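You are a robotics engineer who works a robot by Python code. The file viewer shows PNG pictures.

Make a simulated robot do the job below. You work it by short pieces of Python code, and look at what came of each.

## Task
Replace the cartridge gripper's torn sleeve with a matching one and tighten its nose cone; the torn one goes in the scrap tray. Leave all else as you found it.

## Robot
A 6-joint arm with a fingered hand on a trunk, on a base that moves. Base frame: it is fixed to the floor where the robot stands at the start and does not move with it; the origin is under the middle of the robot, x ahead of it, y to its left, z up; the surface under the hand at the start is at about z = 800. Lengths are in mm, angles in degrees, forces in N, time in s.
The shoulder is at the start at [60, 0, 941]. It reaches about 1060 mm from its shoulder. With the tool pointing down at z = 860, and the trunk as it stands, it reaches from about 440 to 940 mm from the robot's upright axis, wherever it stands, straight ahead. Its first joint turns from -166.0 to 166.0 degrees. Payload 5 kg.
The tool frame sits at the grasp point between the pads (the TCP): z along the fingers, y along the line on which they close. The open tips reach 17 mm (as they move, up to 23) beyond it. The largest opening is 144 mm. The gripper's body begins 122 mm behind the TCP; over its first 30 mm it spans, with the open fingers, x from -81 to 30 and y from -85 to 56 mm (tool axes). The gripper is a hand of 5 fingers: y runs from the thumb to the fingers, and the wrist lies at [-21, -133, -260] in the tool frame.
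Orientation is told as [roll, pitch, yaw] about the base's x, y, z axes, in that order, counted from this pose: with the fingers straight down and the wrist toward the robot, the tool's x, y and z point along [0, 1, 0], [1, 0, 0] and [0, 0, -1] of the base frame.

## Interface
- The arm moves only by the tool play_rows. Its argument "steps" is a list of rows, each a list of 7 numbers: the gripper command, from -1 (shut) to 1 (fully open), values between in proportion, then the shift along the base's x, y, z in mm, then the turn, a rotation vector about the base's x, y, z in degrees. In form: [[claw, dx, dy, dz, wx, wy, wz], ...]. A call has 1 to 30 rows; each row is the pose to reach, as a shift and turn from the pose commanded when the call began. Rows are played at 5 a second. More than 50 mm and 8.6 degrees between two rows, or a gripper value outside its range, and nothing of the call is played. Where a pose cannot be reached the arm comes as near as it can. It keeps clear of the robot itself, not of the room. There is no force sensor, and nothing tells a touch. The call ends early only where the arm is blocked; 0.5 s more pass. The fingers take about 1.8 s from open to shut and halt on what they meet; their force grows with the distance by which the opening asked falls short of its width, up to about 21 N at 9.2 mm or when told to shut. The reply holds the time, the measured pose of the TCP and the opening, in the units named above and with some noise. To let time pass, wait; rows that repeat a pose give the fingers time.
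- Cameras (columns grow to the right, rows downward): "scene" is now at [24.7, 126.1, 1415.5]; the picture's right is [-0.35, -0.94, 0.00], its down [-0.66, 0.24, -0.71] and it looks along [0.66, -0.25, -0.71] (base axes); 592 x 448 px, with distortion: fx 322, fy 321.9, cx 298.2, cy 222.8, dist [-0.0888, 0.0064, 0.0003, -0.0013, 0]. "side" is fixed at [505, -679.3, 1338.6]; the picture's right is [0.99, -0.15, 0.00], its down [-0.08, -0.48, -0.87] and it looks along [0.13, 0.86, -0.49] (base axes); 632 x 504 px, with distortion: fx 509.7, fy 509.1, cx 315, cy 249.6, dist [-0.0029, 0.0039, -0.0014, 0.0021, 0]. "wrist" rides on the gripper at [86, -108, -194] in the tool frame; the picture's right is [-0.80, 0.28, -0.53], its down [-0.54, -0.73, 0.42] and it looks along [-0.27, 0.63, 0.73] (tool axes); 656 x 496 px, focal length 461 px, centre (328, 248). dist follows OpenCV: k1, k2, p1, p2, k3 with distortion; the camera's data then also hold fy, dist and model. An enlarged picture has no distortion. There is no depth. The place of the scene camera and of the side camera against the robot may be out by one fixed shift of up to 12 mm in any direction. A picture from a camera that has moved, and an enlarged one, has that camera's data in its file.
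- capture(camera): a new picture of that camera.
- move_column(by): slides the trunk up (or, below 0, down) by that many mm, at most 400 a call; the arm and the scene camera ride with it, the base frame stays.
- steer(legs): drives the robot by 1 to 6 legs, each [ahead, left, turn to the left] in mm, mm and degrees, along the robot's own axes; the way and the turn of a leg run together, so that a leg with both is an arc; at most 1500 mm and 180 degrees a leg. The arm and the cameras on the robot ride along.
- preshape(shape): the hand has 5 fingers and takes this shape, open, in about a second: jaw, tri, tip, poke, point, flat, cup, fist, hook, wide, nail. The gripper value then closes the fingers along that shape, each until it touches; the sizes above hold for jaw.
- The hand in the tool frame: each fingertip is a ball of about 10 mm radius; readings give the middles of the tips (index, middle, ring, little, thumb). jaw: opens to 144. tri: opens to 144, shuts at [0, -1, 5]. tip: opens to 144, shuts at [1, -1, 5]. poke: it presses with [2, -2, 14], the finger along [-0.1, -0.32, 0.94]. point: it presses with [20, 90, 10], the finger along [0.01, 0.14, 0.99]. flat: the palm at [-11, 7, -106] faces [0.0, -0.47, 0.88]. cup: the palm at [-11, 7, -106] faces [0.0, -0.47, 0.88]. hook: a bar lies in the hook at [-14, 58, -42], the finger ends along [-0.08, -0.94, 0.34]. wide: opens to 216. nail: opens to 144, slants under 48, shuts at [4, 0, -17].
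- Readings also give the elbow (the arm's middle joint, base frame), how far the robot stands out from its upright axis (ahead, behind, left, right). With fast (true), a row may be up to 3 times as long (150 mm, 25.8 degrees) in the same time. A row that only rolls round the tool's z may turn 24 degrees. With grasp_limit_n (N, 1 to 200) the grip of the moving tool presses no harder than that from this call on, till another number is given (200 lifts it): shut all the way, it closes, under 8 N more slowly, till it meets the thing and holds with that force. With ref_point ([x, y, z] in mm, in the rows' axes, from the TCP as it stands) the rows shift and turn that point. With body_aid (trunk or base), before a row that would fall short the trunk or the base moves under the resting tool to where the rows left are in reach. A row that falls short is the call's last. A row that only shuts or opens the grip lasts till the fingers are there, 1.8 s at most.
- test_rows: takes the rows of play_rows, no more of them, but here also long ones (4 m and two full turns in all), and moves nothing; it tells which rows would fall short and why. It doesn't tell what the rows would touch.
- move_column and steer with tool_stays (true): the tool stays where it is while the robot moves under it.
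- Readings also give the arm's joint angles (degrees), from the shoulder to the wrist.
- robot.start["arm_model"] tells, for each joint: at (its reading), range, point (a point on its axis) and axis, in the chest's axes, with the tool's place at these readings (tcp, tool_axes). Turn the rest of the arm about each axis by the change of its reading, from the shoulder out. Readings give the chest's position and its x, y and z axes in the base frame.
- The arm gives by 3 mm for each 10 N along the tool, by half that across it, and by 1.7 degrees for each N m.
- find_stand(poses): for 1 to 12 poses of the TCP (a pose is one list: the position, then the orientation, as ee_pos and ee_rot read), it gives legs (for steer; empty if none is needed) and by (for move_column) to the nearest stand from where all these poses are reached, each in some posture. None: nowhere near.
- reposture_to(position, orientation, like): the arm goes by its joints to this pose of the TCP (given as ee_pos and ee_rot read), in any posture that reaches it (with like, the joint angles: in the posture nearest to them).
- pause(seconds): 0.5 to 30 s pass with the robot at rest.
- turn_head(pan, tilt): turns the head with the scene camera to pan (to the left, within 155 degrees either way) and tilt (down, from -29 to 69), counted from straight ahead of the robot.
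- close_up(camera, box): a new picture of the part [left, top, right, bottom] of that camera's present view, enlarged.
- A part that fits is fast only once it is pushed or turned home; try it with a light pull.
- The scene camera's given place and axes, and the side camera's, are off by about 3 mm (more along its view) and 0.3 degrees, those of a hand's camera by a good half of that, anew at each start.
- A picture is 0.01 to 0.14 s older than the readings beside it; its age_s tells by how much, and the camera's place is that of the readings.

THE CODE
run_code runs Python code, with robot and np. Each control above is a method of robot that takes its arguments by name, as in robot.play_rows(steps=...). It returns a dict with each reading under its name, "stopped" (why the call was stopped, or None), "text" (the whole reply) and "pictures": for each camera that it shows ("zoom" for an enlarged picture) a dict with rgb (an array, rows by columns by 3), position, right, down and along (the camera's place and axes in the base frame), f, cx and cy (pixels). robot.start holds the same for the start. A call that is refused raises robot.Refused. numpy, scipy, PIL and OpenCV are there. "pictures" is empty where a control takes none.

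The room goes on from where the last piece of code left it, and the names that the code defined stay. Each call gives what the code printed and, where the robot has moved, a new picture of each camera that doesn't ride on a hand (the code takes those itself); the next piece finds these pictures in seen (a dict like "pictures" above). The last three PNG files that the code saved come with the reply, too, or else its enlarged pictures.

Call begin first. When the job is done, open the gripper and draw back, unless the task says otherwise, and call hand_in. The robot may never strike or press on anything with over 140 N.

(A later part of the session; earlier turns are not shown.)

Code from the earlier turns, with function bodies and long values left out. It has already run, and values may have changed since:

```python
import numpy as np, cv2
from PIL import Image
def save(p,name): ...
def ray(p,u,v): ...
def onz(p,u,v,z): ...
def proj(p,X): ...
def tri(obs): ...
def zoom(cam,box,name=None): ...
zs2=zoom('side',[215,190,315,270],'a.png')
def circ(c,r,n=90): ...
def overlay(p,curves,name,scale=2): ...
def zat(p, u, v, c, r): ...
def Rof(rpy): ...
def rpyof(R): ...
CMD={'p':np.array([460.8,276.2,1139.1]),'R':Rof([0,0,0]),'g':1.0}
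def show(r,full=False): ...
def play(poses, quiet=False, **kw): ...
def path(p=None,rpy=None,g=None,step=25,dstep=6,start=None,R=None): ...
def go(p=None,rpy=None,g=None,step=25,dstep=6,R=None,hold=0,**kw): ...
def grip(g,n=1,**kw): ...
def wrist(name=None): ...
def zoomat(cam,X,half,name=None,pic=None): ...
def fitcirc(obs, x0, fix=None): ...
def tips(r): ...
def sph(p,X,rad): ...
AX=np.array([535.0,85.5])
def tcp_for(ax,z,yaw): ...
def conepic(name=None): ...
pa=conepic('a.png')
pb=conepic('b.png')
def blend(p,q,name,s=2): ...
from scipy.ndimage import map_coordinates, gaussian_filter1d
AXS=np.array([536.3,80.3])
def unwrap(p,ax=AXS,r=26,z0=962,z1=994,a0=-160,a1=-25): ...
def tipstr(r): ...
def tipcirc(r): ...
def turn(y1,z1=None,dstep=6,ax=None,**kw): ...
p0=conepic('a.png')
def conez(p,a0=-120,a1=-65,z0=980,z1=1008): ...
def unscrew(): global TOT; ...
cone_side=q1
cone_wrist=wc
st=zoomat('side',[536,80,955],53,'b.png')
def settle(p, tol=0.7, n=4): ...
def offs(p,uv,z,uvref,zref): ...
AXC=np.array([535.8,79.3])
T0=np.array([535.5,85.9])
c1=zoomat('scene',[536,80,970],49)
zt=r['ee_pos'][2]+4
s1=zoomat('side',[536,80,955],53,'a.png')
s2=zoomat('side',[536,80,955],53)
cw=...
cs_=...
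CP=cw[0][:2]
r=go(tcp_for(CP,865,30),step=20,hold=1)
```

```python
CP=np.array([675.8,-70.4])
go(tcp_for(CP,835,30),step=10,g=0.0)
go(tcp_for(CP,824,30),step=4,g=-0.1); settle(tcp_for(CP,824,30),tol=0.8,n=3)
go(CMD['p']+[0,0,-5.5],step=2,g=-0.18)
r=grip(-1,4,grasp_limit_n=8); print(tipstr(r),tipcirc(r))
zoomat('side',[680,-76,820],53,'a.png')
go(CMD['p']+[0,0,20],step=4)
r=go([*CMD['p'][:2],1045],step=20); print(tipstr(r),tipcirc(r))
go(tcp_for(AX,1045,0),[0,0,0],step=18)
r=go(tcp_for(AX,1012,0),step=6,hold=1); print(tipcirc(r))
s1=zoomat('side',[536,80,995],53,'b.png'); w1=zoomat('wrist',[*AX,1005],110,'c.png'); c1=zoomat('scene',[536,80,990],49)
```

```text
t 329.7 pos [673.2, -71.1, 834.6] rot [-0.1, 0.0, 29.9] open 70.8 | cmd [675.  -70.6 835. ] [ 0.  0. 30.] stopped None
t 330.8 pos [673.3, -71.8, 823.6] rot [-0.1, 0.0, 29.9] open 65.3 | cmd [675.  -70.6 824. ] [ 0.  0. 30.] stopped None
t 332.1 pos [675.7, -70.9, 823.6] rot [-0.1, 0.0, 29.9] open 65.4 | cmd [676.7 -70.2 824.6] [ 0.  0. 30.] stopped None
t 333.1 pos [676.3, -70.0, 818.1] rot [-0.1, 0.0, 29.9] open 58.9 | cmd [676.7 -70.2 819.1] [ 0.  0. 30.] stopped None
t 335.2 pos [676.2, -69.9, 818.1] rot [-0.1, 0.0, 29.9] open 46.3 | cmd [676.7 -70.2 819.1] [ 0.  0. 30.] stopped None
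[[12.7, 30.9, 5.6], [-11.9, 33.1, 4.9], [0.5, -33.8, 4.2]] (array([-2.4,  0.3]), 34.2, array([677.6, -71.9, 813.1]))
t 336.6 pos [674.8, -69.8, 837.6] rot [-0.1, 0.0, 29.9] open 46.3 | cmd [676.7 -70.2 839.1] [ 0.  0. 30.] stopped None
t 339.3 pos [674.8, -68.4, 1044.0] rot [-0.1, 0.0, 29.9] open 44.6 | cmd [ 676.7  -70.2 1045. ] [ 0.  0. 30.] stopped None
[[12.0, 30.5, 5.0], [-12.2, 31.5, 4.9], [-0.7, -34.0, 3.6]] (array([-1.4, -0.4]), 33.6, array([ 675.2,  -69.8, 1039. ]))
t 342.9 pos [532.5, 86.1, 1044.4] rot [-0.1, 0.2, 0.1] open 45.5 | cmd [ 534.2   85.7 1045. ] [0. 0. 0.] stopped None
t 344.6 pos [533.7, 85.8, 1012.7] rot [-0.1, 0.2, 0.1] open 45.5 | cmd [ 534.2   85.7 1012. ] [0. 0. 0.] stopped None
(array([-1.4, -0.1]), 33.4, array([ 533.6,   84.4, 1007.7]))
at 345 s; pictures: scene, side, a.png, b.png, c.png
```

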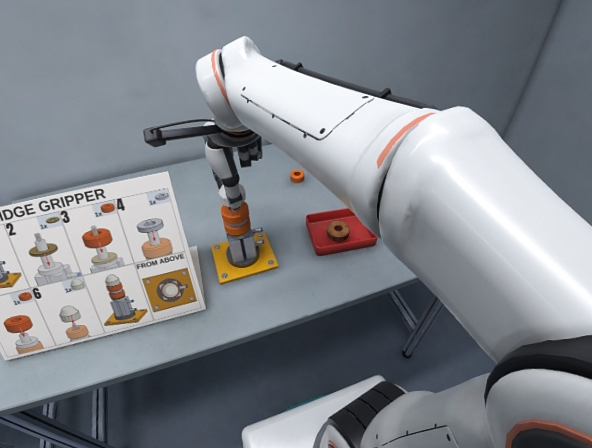

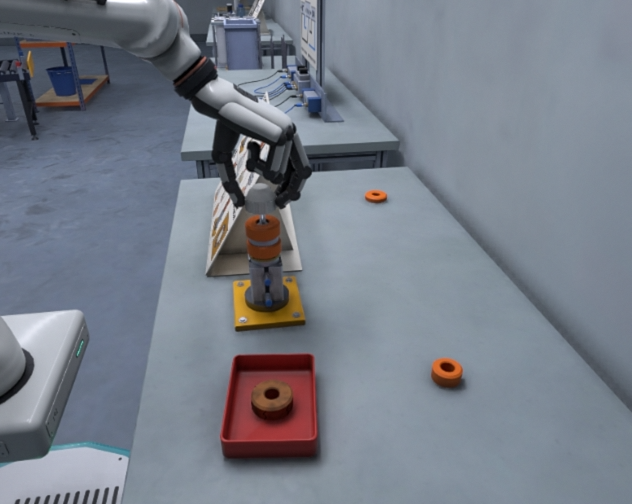

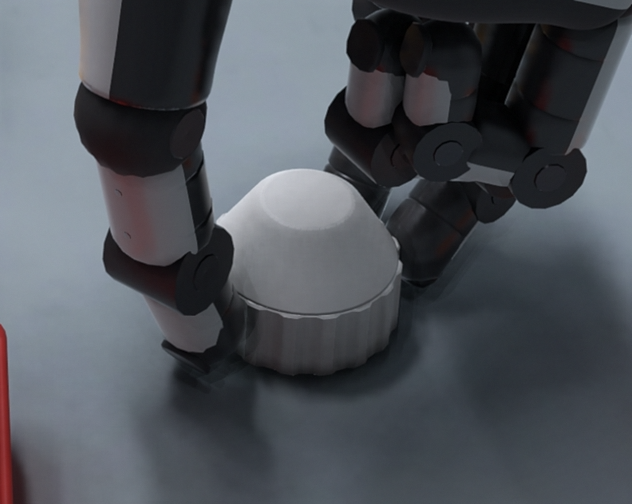

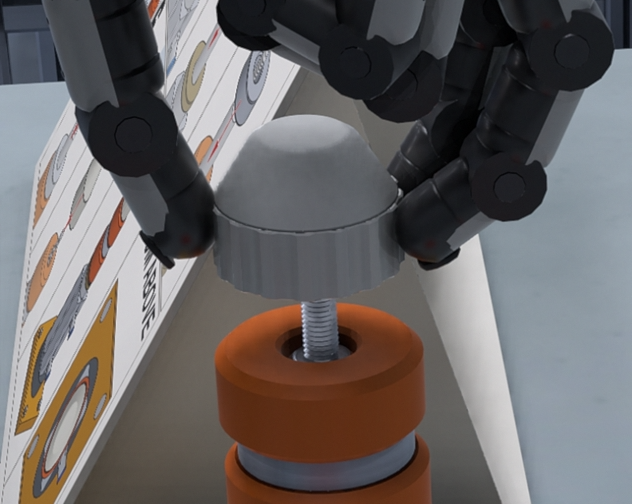

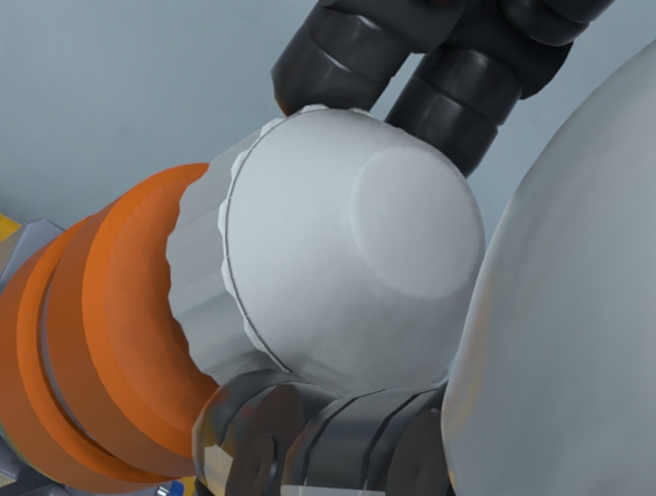

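```python
def conecurves(ax,zl): return [circ([*ax,zl],25),circ([*ax,zl-19.3],26),circ([*ax,zl+17.5],12),circ([*ax,965.3],29)]
zl=1012.7+1.3
overlay(s1,conecurves(AXS,zl),'a.png')
CT=np.array([-1.2,0.0,0])
r=turn(80,1008,dstep=5); r=settle(tcp_for(AX,1008,80),tol=0.6); print(tipcirc(r))
s2=zoomat('side',[536,80,995],53); c2=zoomat('scene',[536,80,990],49); w2=zoomat('wrist',[*AX,1005],110)
zl=r['ee_pos'][2]+1.3
overlay(s2,conecurves(AXS,zl),'b.png'); overlay(c2,conecurves(AXC,zl),'c.png')
```

```text
t 348.2 pos [532.2, 83.8, 1006.9] rot [0.0, -0.1, 79.9] open 43.2 | cmd [ 533.8   85.7 1008. ] [ 0.  0. 80.] stopped None
t 350.5 pos [535.0, 87.1, 1006.5] rot [0.1, -0.1, 79.7] open 43.2 | cmd [ 535.7   86.5 1007.8] [ 0.  0. 80.] stopped None
(array([-2.2, -0.2]), 33.3, array([ 537.1,   86.5, 1001.5]))
at 351 s; pictures: scene, side, a.png, b.png, c.png
```

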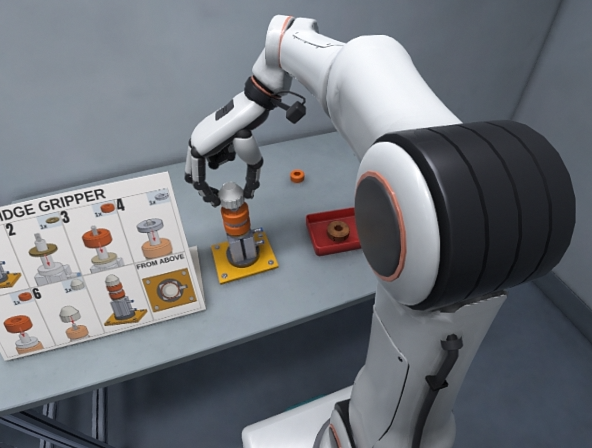

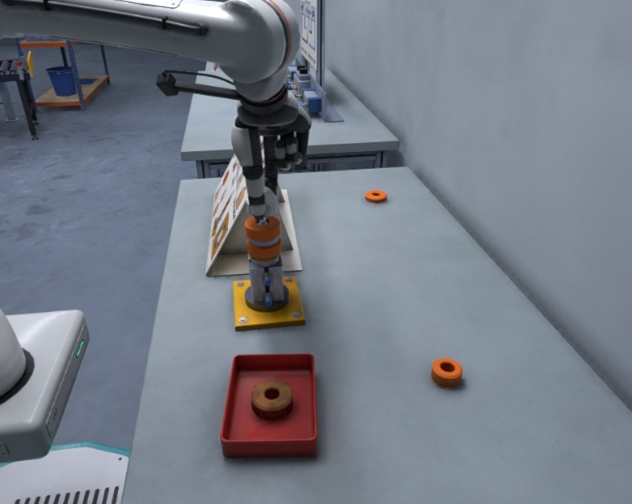

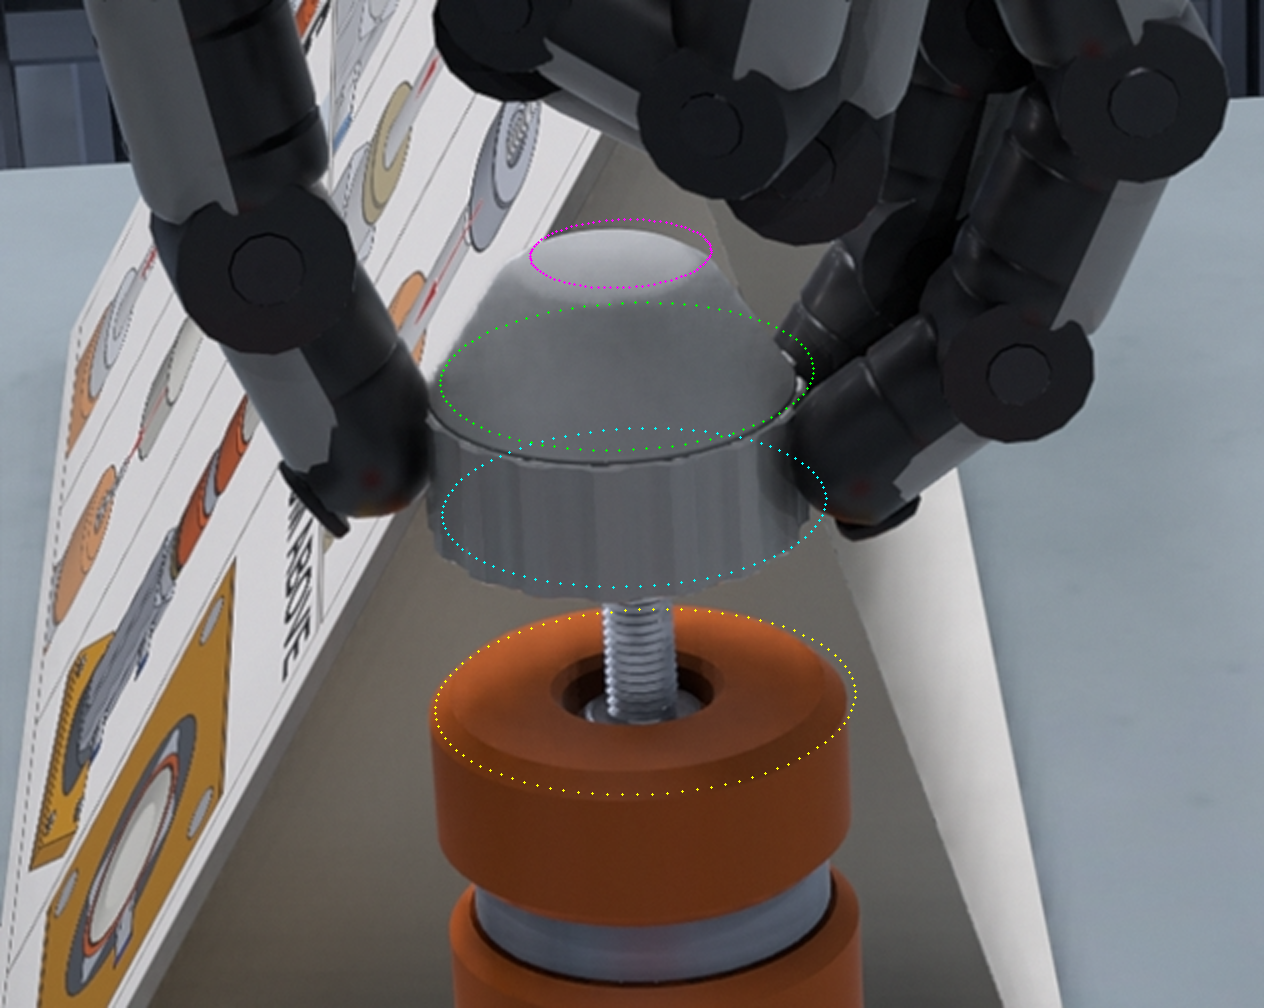

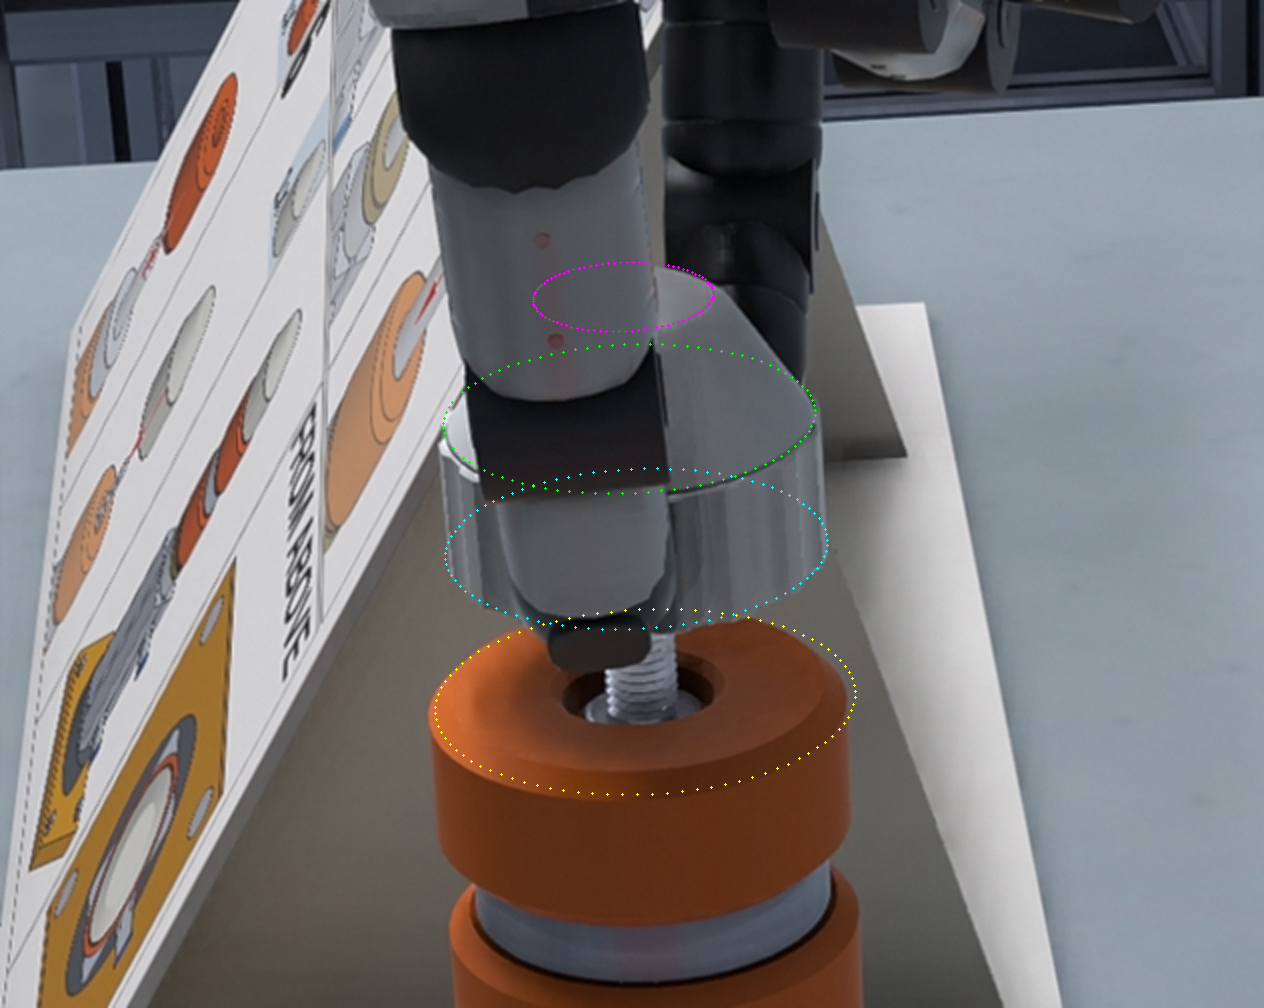

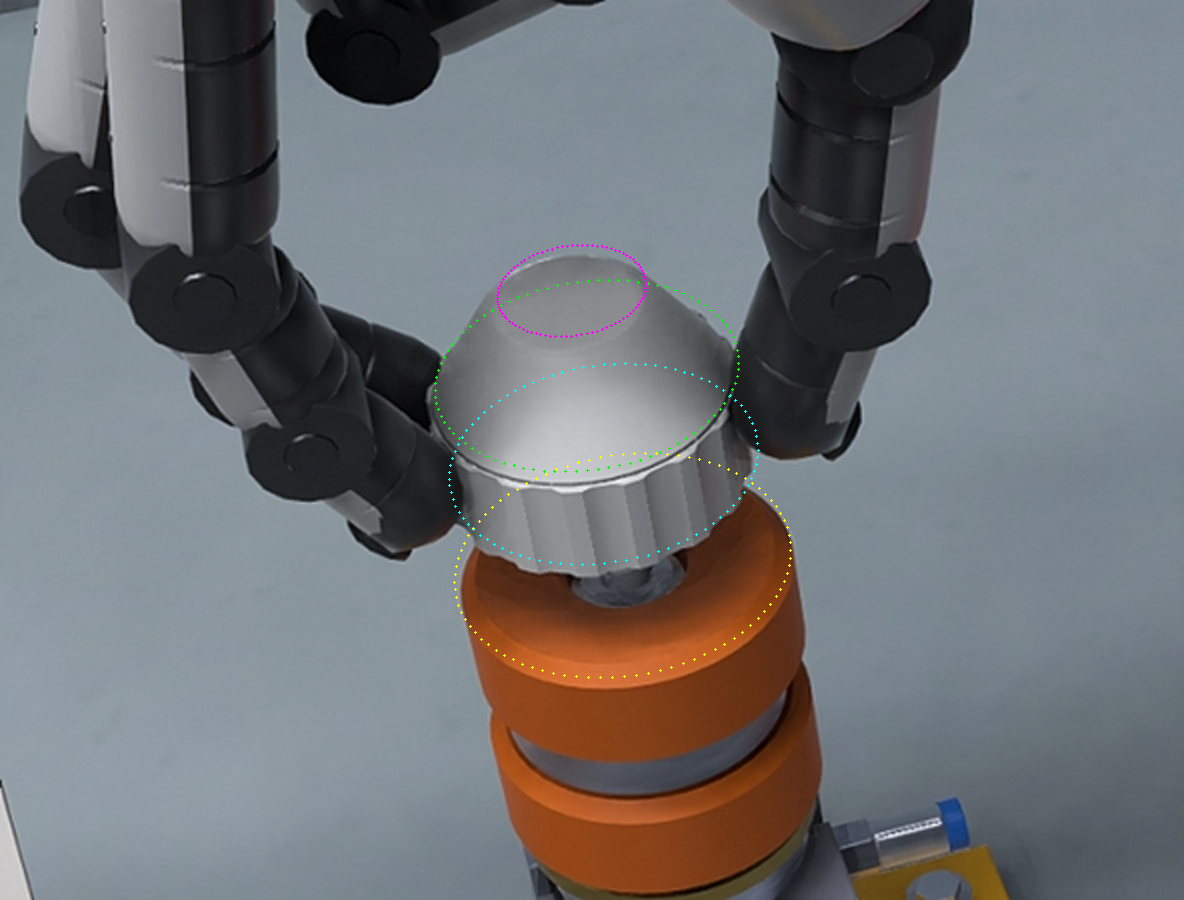

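```python
T1=np.array([535.9,85.6])
for z in (1006,1004,1002,1000,998,996,994.5,993,991.5):
    r=go([*T1,z],step=1,quiet=True); e=r['ee_pos'][2]-z; print(z,r['ee_pos'],round(e,1),r['ee_rot'],r['opening'],tipcirc(r)[0])
    if e>1.5: break
s2=zoomat('side',[536,80,975],53); c2=zoomat('scene',[536,80,985],49)
print(conez(s2,-80,-45))
zl=r['ee_pos'][2]+0.3
overlay(s2,conecurves(AXS,zl),'b.png'); overlay(c2,conecurves(AXC,zl),'c.png')
```

```text
1006 [533.5, 85.4, 1005.8] -0.2 [0.1, -0.1, 79.7] 43.2 [-2.2 -0.2]
1004 [533.4, 84.5, 1003.8] -0.2 [0.1, -0.1, 79.7] 44.1 [-2.1 -0.1]
1002 [533.2, 86.0, 1001.8] -0.2 [0.1, -0.1, 79.7] 44.1 [-2.1 -0.1]
1000 [534.6, 85.1, 1000.2] 0.2 [0.1, -0.1, 79.7] 44.2 [-2.1 -0.1]
998 [534.7, 85.0, 997.5] -0.5 [0.1, -0.1, 79.7] 45.2 [-2.4 -0.4]
996 [536.2, 84.8, 993.9] -2.1 [0.1, -0.1, 79.7] 44.9 [-2.8 -0.4]
994.5 [532.7, 85.4, 993.2] -1.3 [0.1, -0.1, 79.7] 44.8 [-2.8 -0.4]
993 [532.9, 85.4, 993.4] 0.4 [0.1, -0.1, 79.7] 43.6 [-2.8 -0.5]
991.5 [532.7, 85.5, 993.1] 1.6 [0.0, -0.1, 79.9] 43.5 [-2.7  0.1]
(np.float64(993.75), np.float64(-16.4))
at 357 s; pictures: scene, side, b.png, c.png
```

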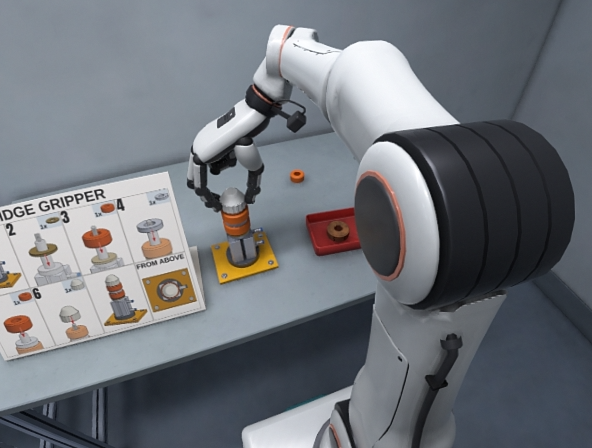

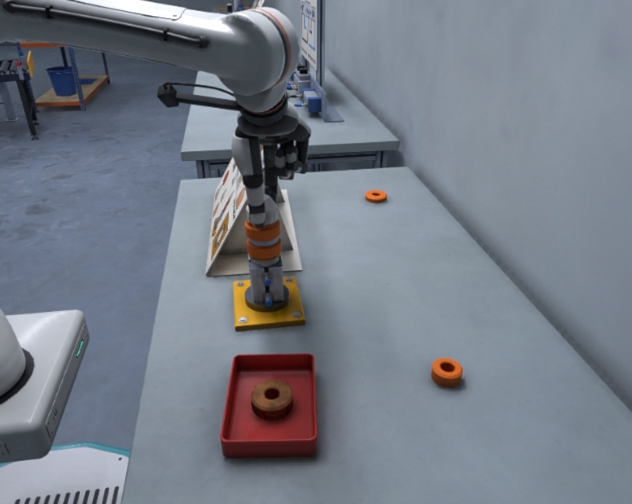

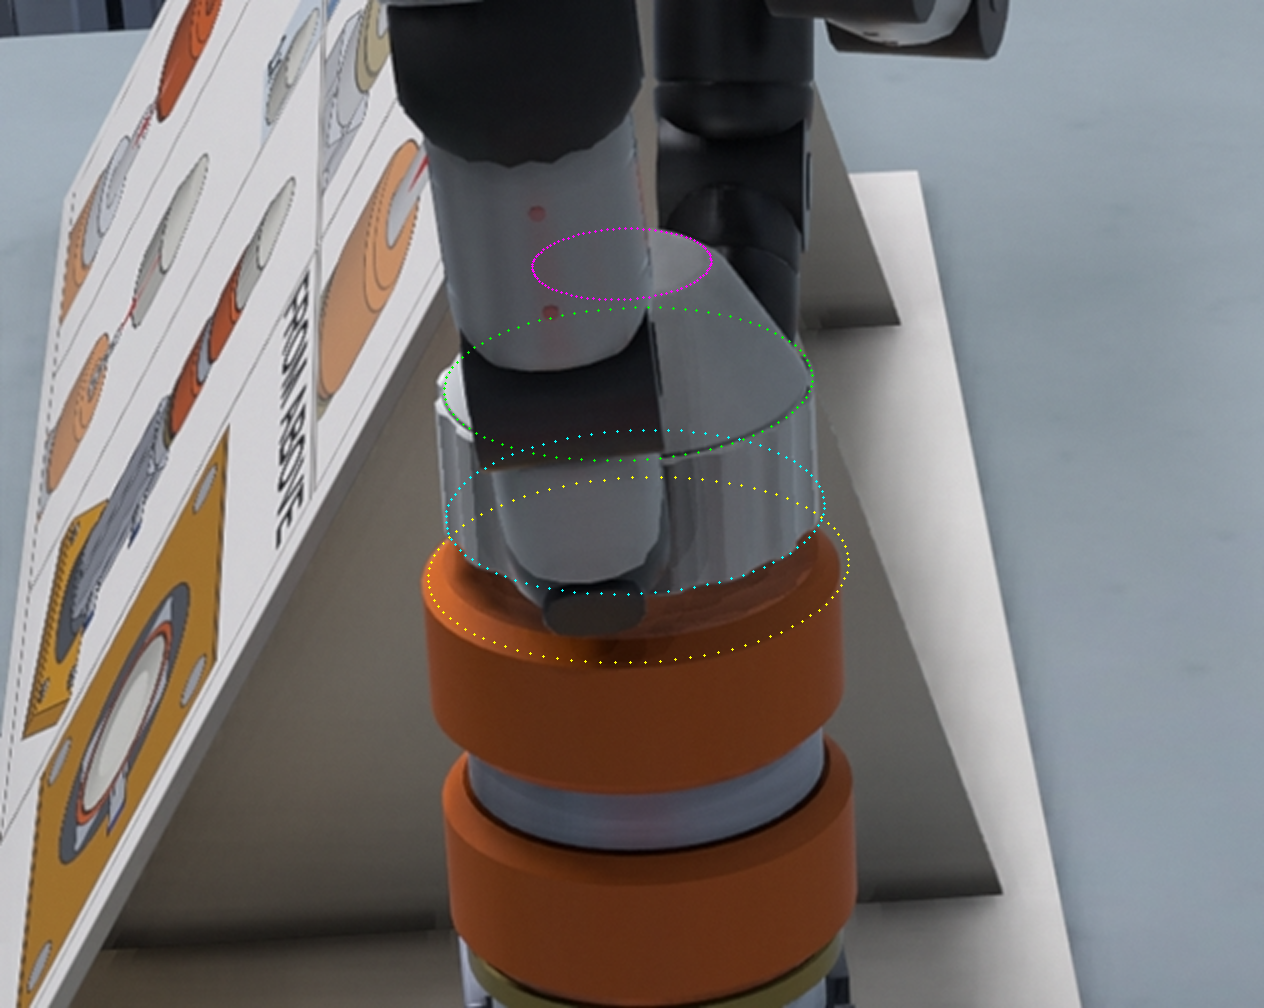

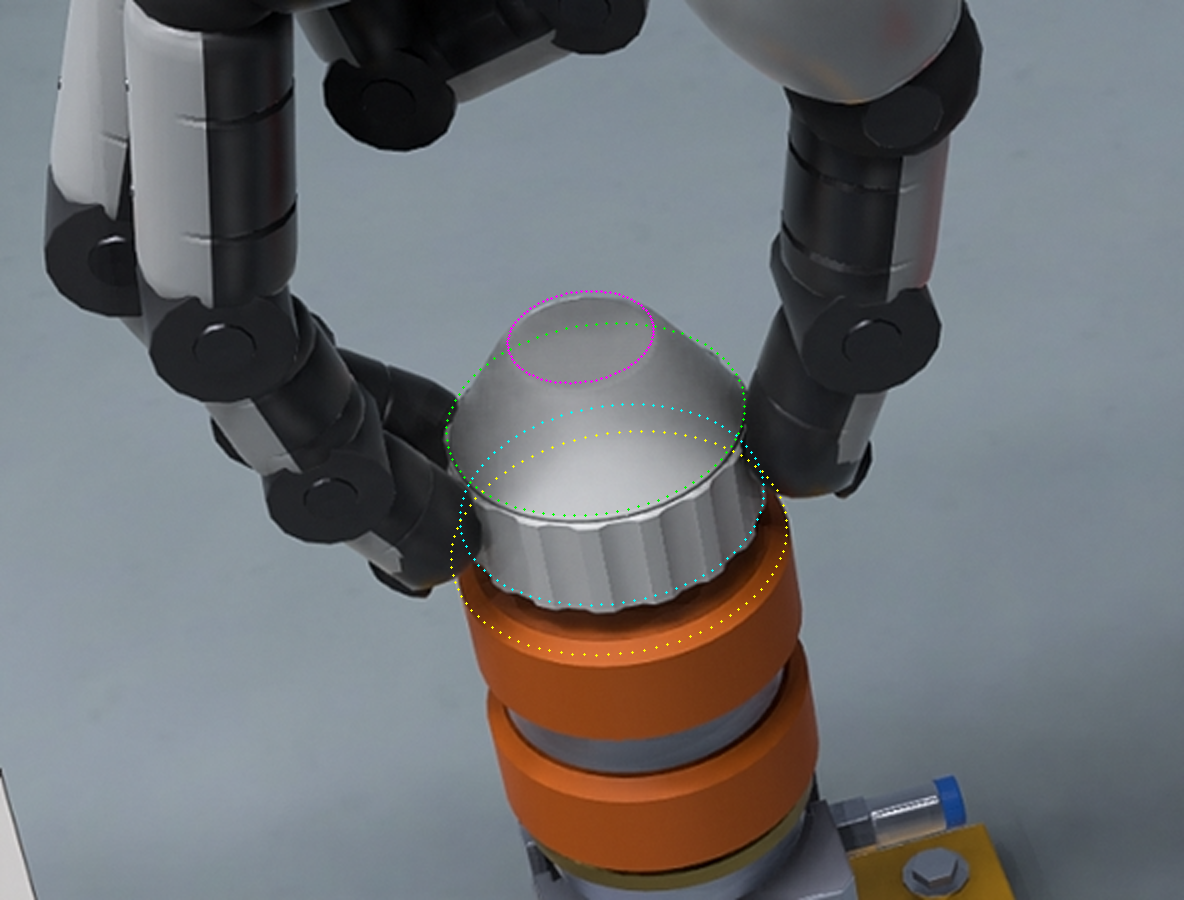

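```python
CT=np.array([-1.5,0.0,0])
for y,z in ((40,991.3),(0,991.1),(-40,990.9),(-85,990.7)):
    r=turn(y,z,dstep=4); s2=conepic(); print(tipcirc(r),conez(s2,-120,-65) if y>-50 else conez(s2,-50,-30))
za_=r['ee_pos'][2]; conepic('a.png')
r=turn(-85,995.3); print('pull',r['ee_pos'][2]-za_); conepic('b.png')
r=turn(-85,992.3)
```

```text
t 359.2 pos [534.6, 85.6, 992.3] rot [0.1, -0.1, 39.9] open 44.4 | cmd [534.   86.6 991.3] [ 0.  0. 40.] stopped None
(array([-4.8, -0.3]), 33.5, array([537.5,  81.7, 987.3])) (np.float64(993.4), np.float64(-19.8))
t 361.4 pos [534.5, 86.6, 991.5] rot [0.2, -0.2, 0.4] open 45.4 | cmd [535.   87.  991.1] [0. 0. 0.] stopped None
(array([-3. ,  0.7]), 34.1, array([535.2,  83.6, 986.5])) (np.float64(993.2), np.float64(-17.7))
t 363.8 pos [536.0, 86.2, 992.0] rot [0.4, -0.4, -40.1] open 43.9 | cmd [536.   86.6 990.9] [  0.   0. -40.] stopped None
(array([-3.2,  0.6]), 34.0, array([534.4,  83.4, 987. ])) (np.float64(992.9), np.float64(-10.0))
t 366.5 pos [536.9, 85.7, 991.5] rot [0.1, -0.2, -84.8] open 45.3 | cmd [536.5  85.6 990.7] [  0.   0. -85.] stopped None
(array([-4.4, -0. ]), 34.2, array([532.5,  85.3, 986.5])) (np.float64(991.35), np.float64(-12.2))
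t 366.9 pos [536.2, 86.0, 991.9] rot [-0.2, -0.2, -85.0] open 45.2 | cmd [536.5  85.6 995.3] [  0.   0. -85.] stopped None
pull 0.39999999999997726
t 367.3 pos [536.2, 85.9, 991.5] rot [-0.1, -0.2, -85.0] open 45.2 | cmd [536.5  85.6 992.3] [  0.   0. -85.] stopped None
at 367 s; pictures: scene, side, a.png, b.png
```

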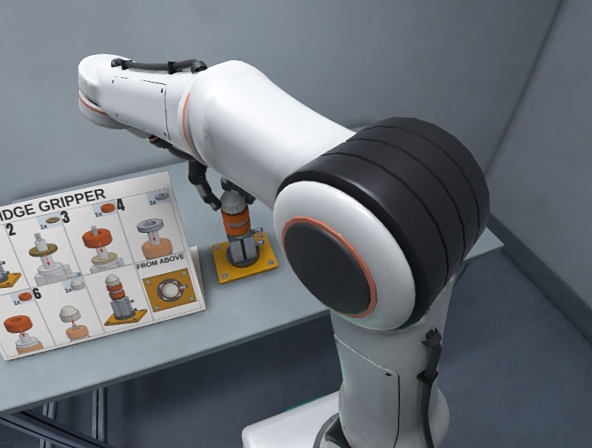

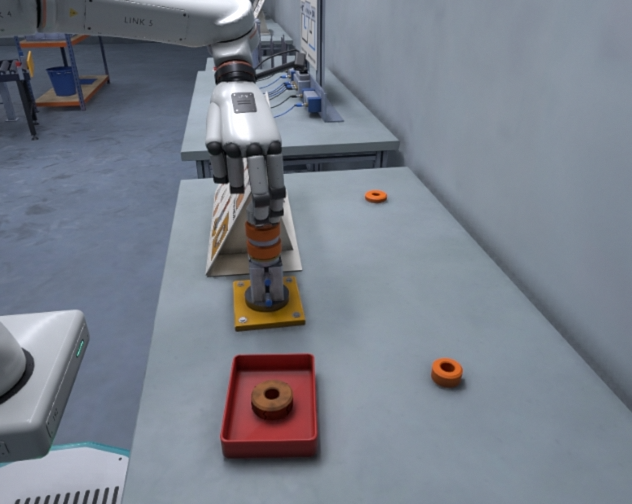

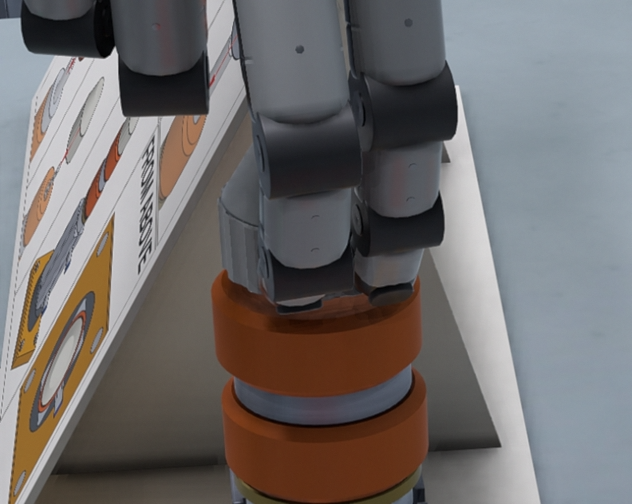

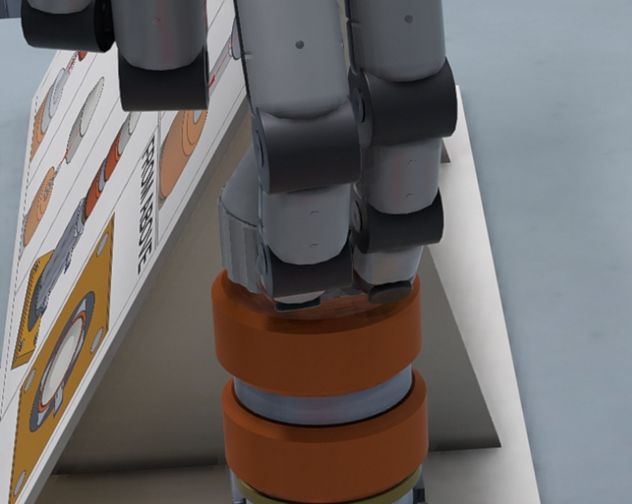

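```python
CT=np.array([-0.2,0.6,0])
def release_measure():
    play([(g,CMD['p'],CMD['R']) for g in (-0.3,0.0)],quiet=True)
    turn(0,dstep=8,quiet=True); p=conepic('a.png'); return conez(p)[0],p
def screw(zc_,y1=-85):
    zg=983.3+(zc_-987.6)
    turn(80,zg,dstep=8,quiet=True)
    grip(-0.15,1,quiet=True)
    r=grip(-1,4,grasp_limit_n=8,quiet=True); a=(r['opening'],tipcirc(r)[:2])
    r=turn(y1,zg-0.9,dstep=5.5,quiet=True); print(' grip',a,'end',r['opening'],tipstr(r),r['ee_rot'])
for k in range(6):
    zc_,p=release_measure(); print('cone z',zc_)
    if zc_<988.5: break
    screw(zc_)
zc_,p=release_measure(); print('cone z',zc_)
```

```text
cone z 992.85
 grip (41.9, (array([ 1.6, -1.7]), 34.4)) end 44.7 [[12.3, 30.8, 6.2], [-12.2, 31.2, 5.4], [-0.1, -33.9, 4.7]] [0.1, -0.2, -84.8]
cone z 992.15
 grip (45.0, (array([-1.9, -0.4]), 34.5)) end 44.5 [[12.0, 31.4, 6.5], [-13.1, 33.4, 5.6], [0.3, -32.5, 4.9]] [0.4, 0.1, -84.9]
cone z 991.45
 grip (42.2, (array([ 0.1, -1.2]), 33.9)) end 43.1 [[13.1, 30.1, 6.6], [-12.5, 31.5, 4.4], [0.6, -33.5, 3.3]] [0.5, -0.1, -84.8]
cone z 990.85
 grip (42.4, (array([-0.1,  0.2]), 33.7)) end 43.2 [[13.5, 31.0, 6.1], [-12.2, 32.4, 5.2], [1.2, -33.9, 3.8]] [0.2, -0.1, -84.9]
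cone z 990.15
 grip (45.6, (array([-1.8, -0.3]), 34.1)) end 43.2 [[13.0, 30.8, 5.9], [-12.3, 32.1, 5.9], [0.2, -34.3, 4.0]] [0.3, 0.0, -84.9]
cone z 989.45
 grip (44.4, (array([-1.3, -0.6]), 33.5)) end 41.5 [[13.1, 31.0, 5.0], [-13.0, 31.5, 5.8], [-0.2, -34.1, 3.6]] [0.3, -0.1, -85.0]
cone z 988.75
at 472 s; pictures: scene, side, a.png
```

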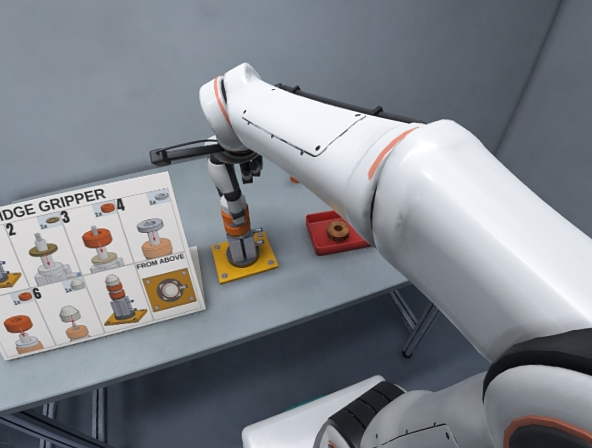

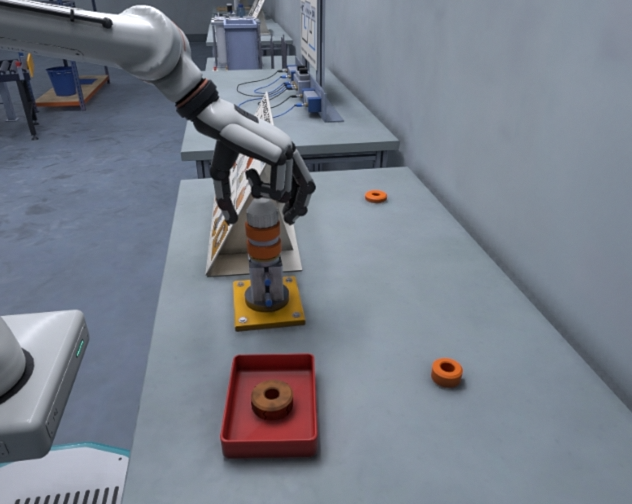

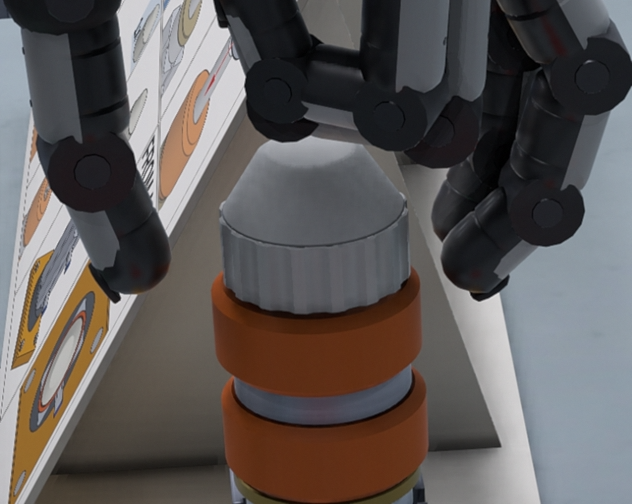

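```python
screw(zc_)
zc_,p=release_measure(); print('cone z',zc_)
def phase(p,zl,a0=-125,a1=-57.5):
    a=np.radians(np.arange(a0,a1,0.25)); z=np.arange(zl-15,zl-4,0.5)
    A,Z=np.meshgrid(a,z); X=np.c_[AXS[0]+26*np.cos(A).ravel(),AXS[1]+26*np.sin(A).ravel(),Z.ravel()]
    uv=proj(p,X); g=map_coordinates(p['rgb'].mean(2),[uv[:,1],uv[:,0]],order=1).reshape(A.shape).mean(0)
    g=g-np.polyval(np.polyfit(a,g,2),a); c=(g*np.exp(1j*16*a)).mean()
    return round(float(np.degrees(np.angle(c))/16%22.5),1),round(float(abs(c)),1)
print([phase(q,987.6) for q in (zs2,pa,pb,p0)])
turn(45,983.6,dstep=8,quiet=True); grip(-0.15,1,quiet=True); r=grip(-1,4,grasp_limit_n=8)
ims=[]
for y in (45,35,25,15,5,-5,-15,-25):
    r=turn(y,983.3,dstep=4,quiet=True); p=conepic(); ims.append(unwrap(p)[20:])
    print(y,r['ee_rot'],r['ee_pos'],r['opening'],tipstr(r),phase(p,987.8),conez(p)[0])
Image.fromarray(np.vstack(ims)).save('a.png')
```

```text
grip (43.6, (array([-0.8, -0.6]), 34.1)) end 43.8 [[12.5, 30.8, 6.4], [-12.7, 31.8, 4.4], [1.2, -33.4, 4.2]] [0.1, -0.1, -85.2]
cone z 988.1
[(21.0, 1.3), (21.5, 1.1), (6.6, 1.3), (22.0, 1.8)]
t 493.3 pos [533.6, 84.8, 983.4] rot [0.1, 0.0, 44.8] open 46.6 | cmd [534.4  85.2 983.6] [ 0.  0. 45.] stopped None
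45 [0.1, 0.0, 44.8] [533.6, 84.8, 983.4] 46.6 [[11.7, 32.6, 5.6], [-11.5, 32.0, 5.2], [0.0, -33.1, 2.9]] (4.4, 3.7) 988.15
35 [-0.1, -0.1, 35.2] [533.6, 84.9, 983.3] 46.7 [[11.7, 32.6, 5.6], [-11.5, 32.0, 5.2], [0.0, -33.1, 2.9]] (19.1, 2.0) 988.1
25 [0.3, -0.1, 25.2] [532.8, 84.6, 983.3] 46.7 [[11.6, 33.7, 5.3], [-11.5, 32.0, 5.2], [0.0, -33.1, 2.9]] (7.7, 1.7) 988.05
15 [0.1, -0.2, 15.1] [532.9, 84.8, 983.5] 45.1 [[11.6, 33.7, 5.3], [-12.7, 32.3, 5.7], [0.0, -33.1, 2.9]] (20.6, 1.6) 988.0
5 [0.1, -0.2, 5.3] [533.0, 84.6, 983.5] 45.0 [[11.6, 33.7, 5.3], [-12.7, 32.3, 5.7], [-0.3, -32.3, 4.2]] (10.0, 1.2) 987.95
-5 [0.1, -0.2, -5.0] [533.7, 86.0, 982.8] 44.8 [[11.6, 33.7, 5.3], [-12.7, 32.3, 5.7], [-0.1, -33.3, 4.0]] (20.5, 1.1) 987.9
-15 [0.1, -0.2, -14.8] [533.4, 86.3, 982.8] 44.7 [[11.6, 33.7, 5.3], [-12.7, 32.3, 5.7], [-0.1, -33.3, 4.0]] (15.2, 0.4) 987.85
-25 [-0.1, -0.2, -25.0] [533.6, 86.2, 982.7] 44.7 [[11.6, 33.7, 5.3], [-12.7, 32.3, 5.7], [-0.1, -33.3, 4.0]] (16.0, 2.0) 987.8
at 500 s; pictures: scene, side, a.png
```

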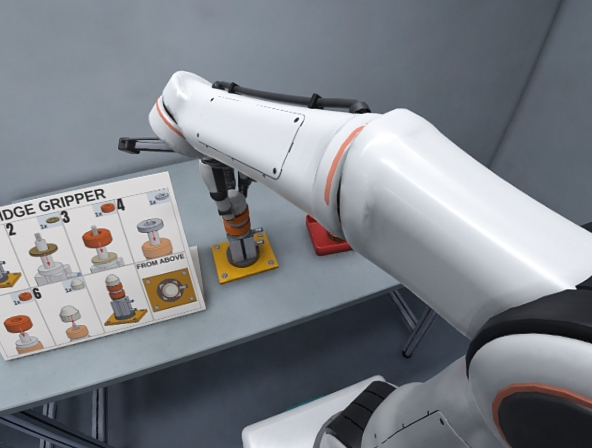

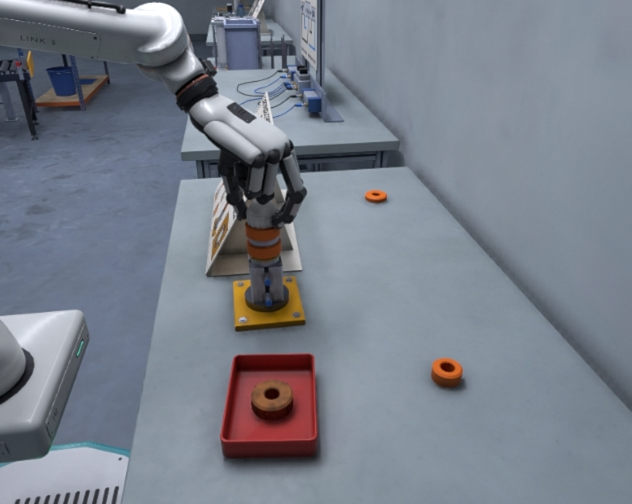

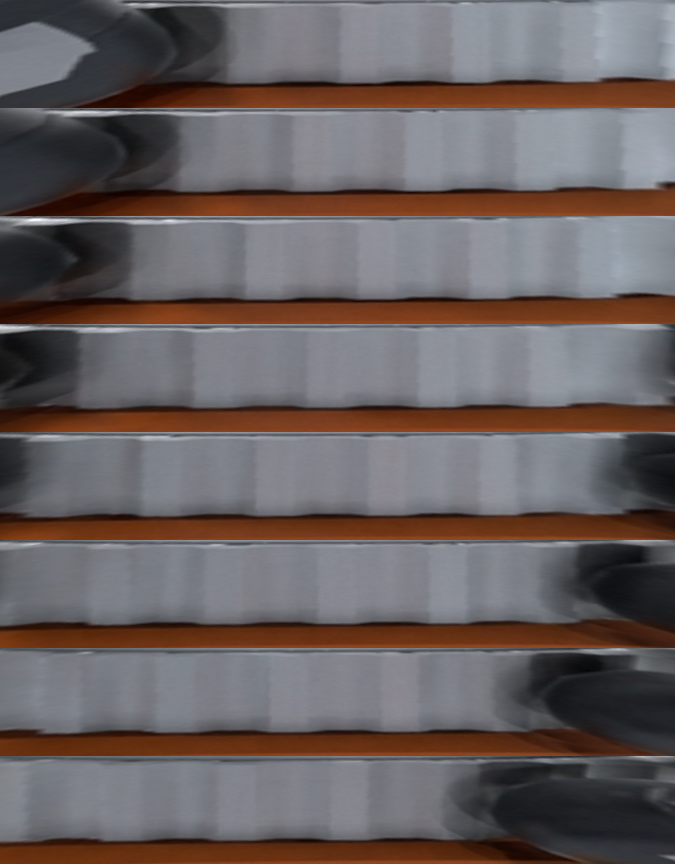

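```python
def regrip(y,lim,z=983.3):
    play([(g,CMD['p'],CMD['R']) for g in (-0.3,0.0)],quiet=True)
    turn(y,z,dstep=8,quiet=True); settle(tcp_for(AX,z,y),tol=0.8,n=2); grip(-0.15,1,quiet=True); return grip(-1,4,grasp_limit_n=lim)
regrip(50,8)
ims=[]
for y in (50,40,30,20,12,4,-4,-12,-20):
    r=turn(y,983.3,dstep=4,quiet=True); p=conepic(); ims.append(unwrap(p)[20:])
    print(y,r['ee_rot'],r['ee_pos'],r['opening'],tipstr(r),phase(p,987.6,-112,-67),conez(p)[0])
    if abs(tipstr(r)[2][0])>4: break
Image.fromarray(np.vstack(ims)).save('a.png')
```

```text
t 505.8 pos [534.3, 85.4, 983.9] rot [-0.1, -0.2, 50.0] open 71.4 | cmd [537.2  85.4 984. ] [ 0.  0. 50.] stopped None
t 508.7 pos [534.7, 85.5, 983.5] rot [-0.1, -0.2, 50.1] open 44.7 | cmd [537.2  85.4 984. ] [ 0.  0. 50.] stopped None
50 [-0.2, -0.3, 50.1] [533.0, 86.6, 983.6] 44.7 [[11.4, 29.8, 5.0], [-11.4, 32.6, 5.1], [-0.1, -34.9, 3.8]] (5.1, 1.6) 987.8
40 [0.2, -0.2, 40.2] [533.0, 86.8, 983.8] 44.1 [[11.4, 29.8, 5.0], [-12.2, 32.2, 5.7], [-0.7, -34.8, 3.6]] (17.6, 1.9) 987.8
30 [0.3, -0.1, 30.0] [533.2, 86.2, 983.8] 44.8 [[13.1, 29.4, 4.9], [-12.2, 32.2, 5.7], [0.4, -33.7, 4.2]] (5.1, 1.3) 987.75
20 [-0.1, -0.2, 20.3] [533.2, 86.4, 983.8] 44.9 [[13.1, 29.4, 4.9], [-12.2, 32.2, 5.7], [0.4, -33.7, 4.2]] (18.3, 1.3) 987.7
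12 [0.0, -0.1, 12.0] [533.3, 86.6, 983.6] 44.2 [[13.0, 30.2, 6.8], [-13.2, 32.3, 6.7], [0.4, -33.7, 4.2]] (9.7, 1.5) 987.65
4 [-0.2, -0.3, 4.1] [534.6, 86.3, 983.8] 44.1 [[11.7, 29.8, 6.4], [-13.2, 32.3, 6.7], [0.4, -33.7, 4.2]] (2.4, 1.6) 987.6
-4 [0.2, -0.3, -3.8] [534.6, 86.2, 983.8] 44.2 [[13.2, 30.1, 6.1], [-13.2, 32.3, 6.7], [0.4, -33.7, 4.2]] (17.3, 1.2) 987.6
-12 [0.1, -0.3, -11.7] [534.6, 86.1, 983.7] 44.2 [[13.2, 30.1, 6.1], [-13.2, 32.3, 6.7], [0.4, -33.7, 4.2]] (10.0, 1.2) 987.6
-20 [0.0, -0.3, -19.9] [534.7, 86.0, 983.7] 43.9 [[13.2, 30.1, 6.1], [-13.2, 32.3, 6.7], [0.4, -33.7, 4.2]] (1.1, 1.1) 987.55
at 516 s; pictures: scene, side, a.png
```

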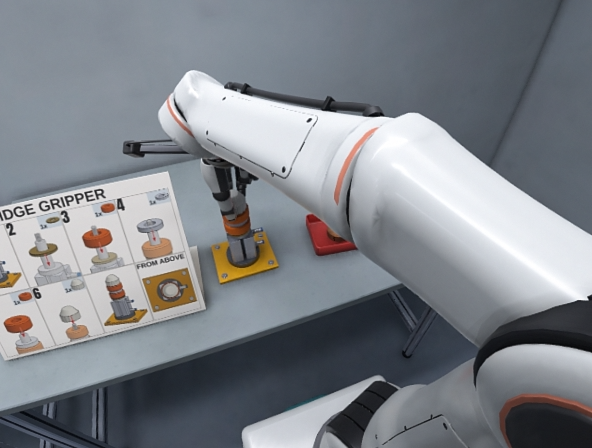

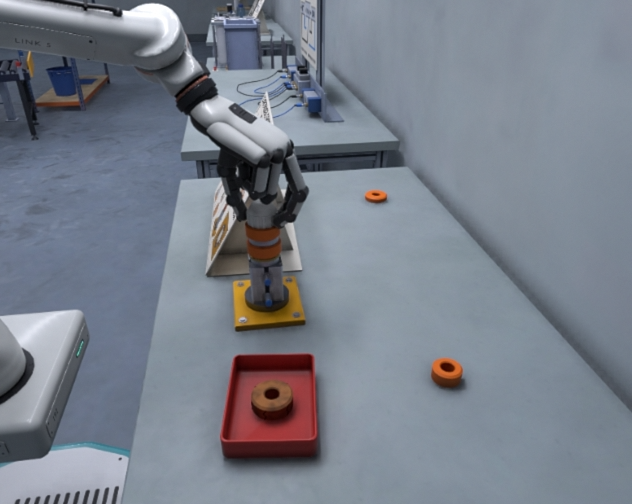

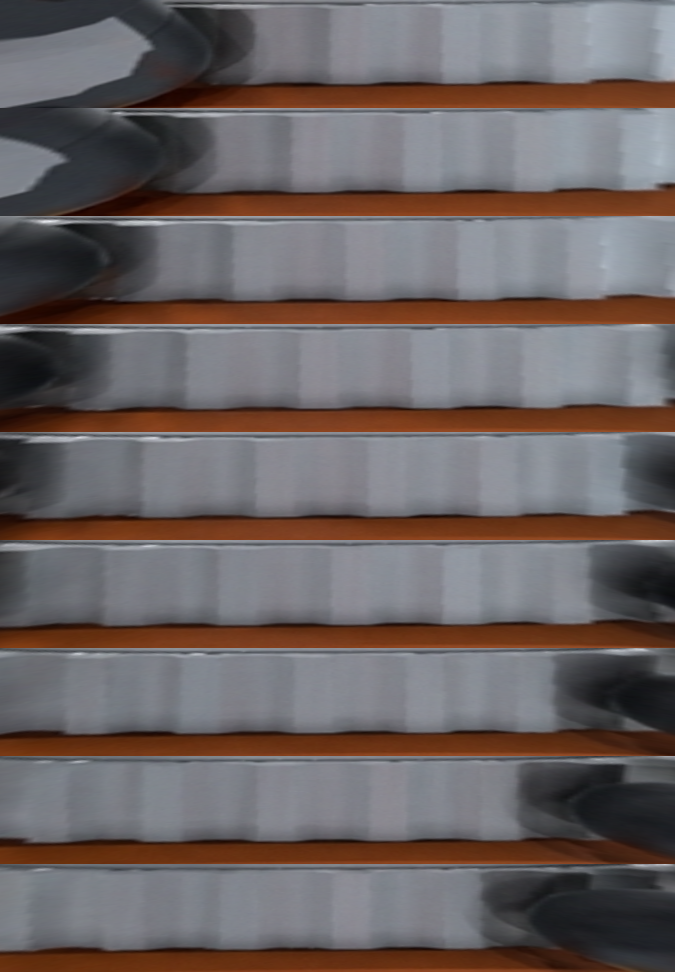

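```python
regrip(35,8)
ims=[]
for y in (35,29,23,17,11,5,-1,-7,-13):
    r=turn(y,983.3,dstep=3,quiet=True); p=conepic(); ims.append(unwrap(p)[20:])
    print(y,r['ee_rot'],r['ee_pos'],r['opening'],tipstr(r),phase(p,987.6,-112,-67),conez(p)[0])
    if abs(tipstr(r)[2][0])>4: break
Image.fromarray(np.vstack(ims)).save('a.png')
```

```text
t 520.9 pos [534.6, 85.6, 983.4] rot [-0.2, 0.1, 34.9] open 71.7 | cmd [535.6  84.6 983.1] [ 0.  0. 35.] stopped None
t 524.2 pos [534.9, 84.5, 983.0] rot [-0.2, 0.1, 34.9] open 45.8 | cmd [535.6  84.6 983.1] [ 0.  0. 35.] stopped None
35 [-0.2, 0.1, 34.9] [534.9, 84.8, 983.0] 45.8 [[12.1, 32.0, 5.1], [-11.7, 31.9, 4.0], [-0.1, -34.2, 4.0]] (3.1, 1.7) 987.55
29 [0.2, -0.1, 29.3] [533.4, 85.2, 982.5] 45.7 [[12.1, 32.0, 5.1], [-11.7, 31.9, 4.0], [-1.6, -33.8, 4.5]] (0.8, 1.6) 987.55
23 [0.1, 0.0, 23.3] [534.7, 84.1, 984.3] 42.4 [[11.9, 29.2, 4.9], [-12.9, 28.8, 4.7], [0.1, -29.6, 2.9]] (15.6, 1.4) 987.55
17 [0.1, -0.2, 17.3] [534.0, 85.7, 985.0] 38.6 [[13.3, 28.7, 4.6], [-13.1, 29.2, 6.6], [-1.6, -29.4, 4.3]] (10.7, 1.6) 987.55
11 [0.2, -0.2, 11.1] [534.2, 86.0, 984.5] 39.3 [[12.4, 28.3, 5.7], [-12.9, 29.1, 4.6], [-1.6, -29.4, 4.3]] (5.4, 1.4) 987.5
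5 [0.3, 0.1, 5.3] [533.8, 85.6, 984.7] 39.4 [[13.0, 29.2, 4.9], [-12.9, 29.1, 4.6], [-2.8, -30.2, 3.1]] (21.8, 1.5) 987.5
-1 [0.1, 0.0, -1.1] [534.4, 85.6, 984.2] 39.9 [[13.0, 29.2, 4.9], [-12.4, 28.5, 5.2], [-1.1, -30.3, 4.2]] (16.0, 1.3) 987.5
-7 [0.0, -0.2, -6.8] [533.8, 85.7, 985.1] 39.9 [[13.0, 29.2, 4.9], [-12.3, 29.6, 5.5], [-2.1, -29.9, 2.5]] (8.2, 1.3) 987.45
-13 [0.4, -0.3, -12.8] [533.4, 85.8, 985.0] 39.9 [[12.9, 28.7, 5.2], [-12.3, 29.6, 5.5], [-2.1, -29.9, 2.5]] (1.4, 1.2) 987.45
at 531 s; pictures: scene, side, a.png
```

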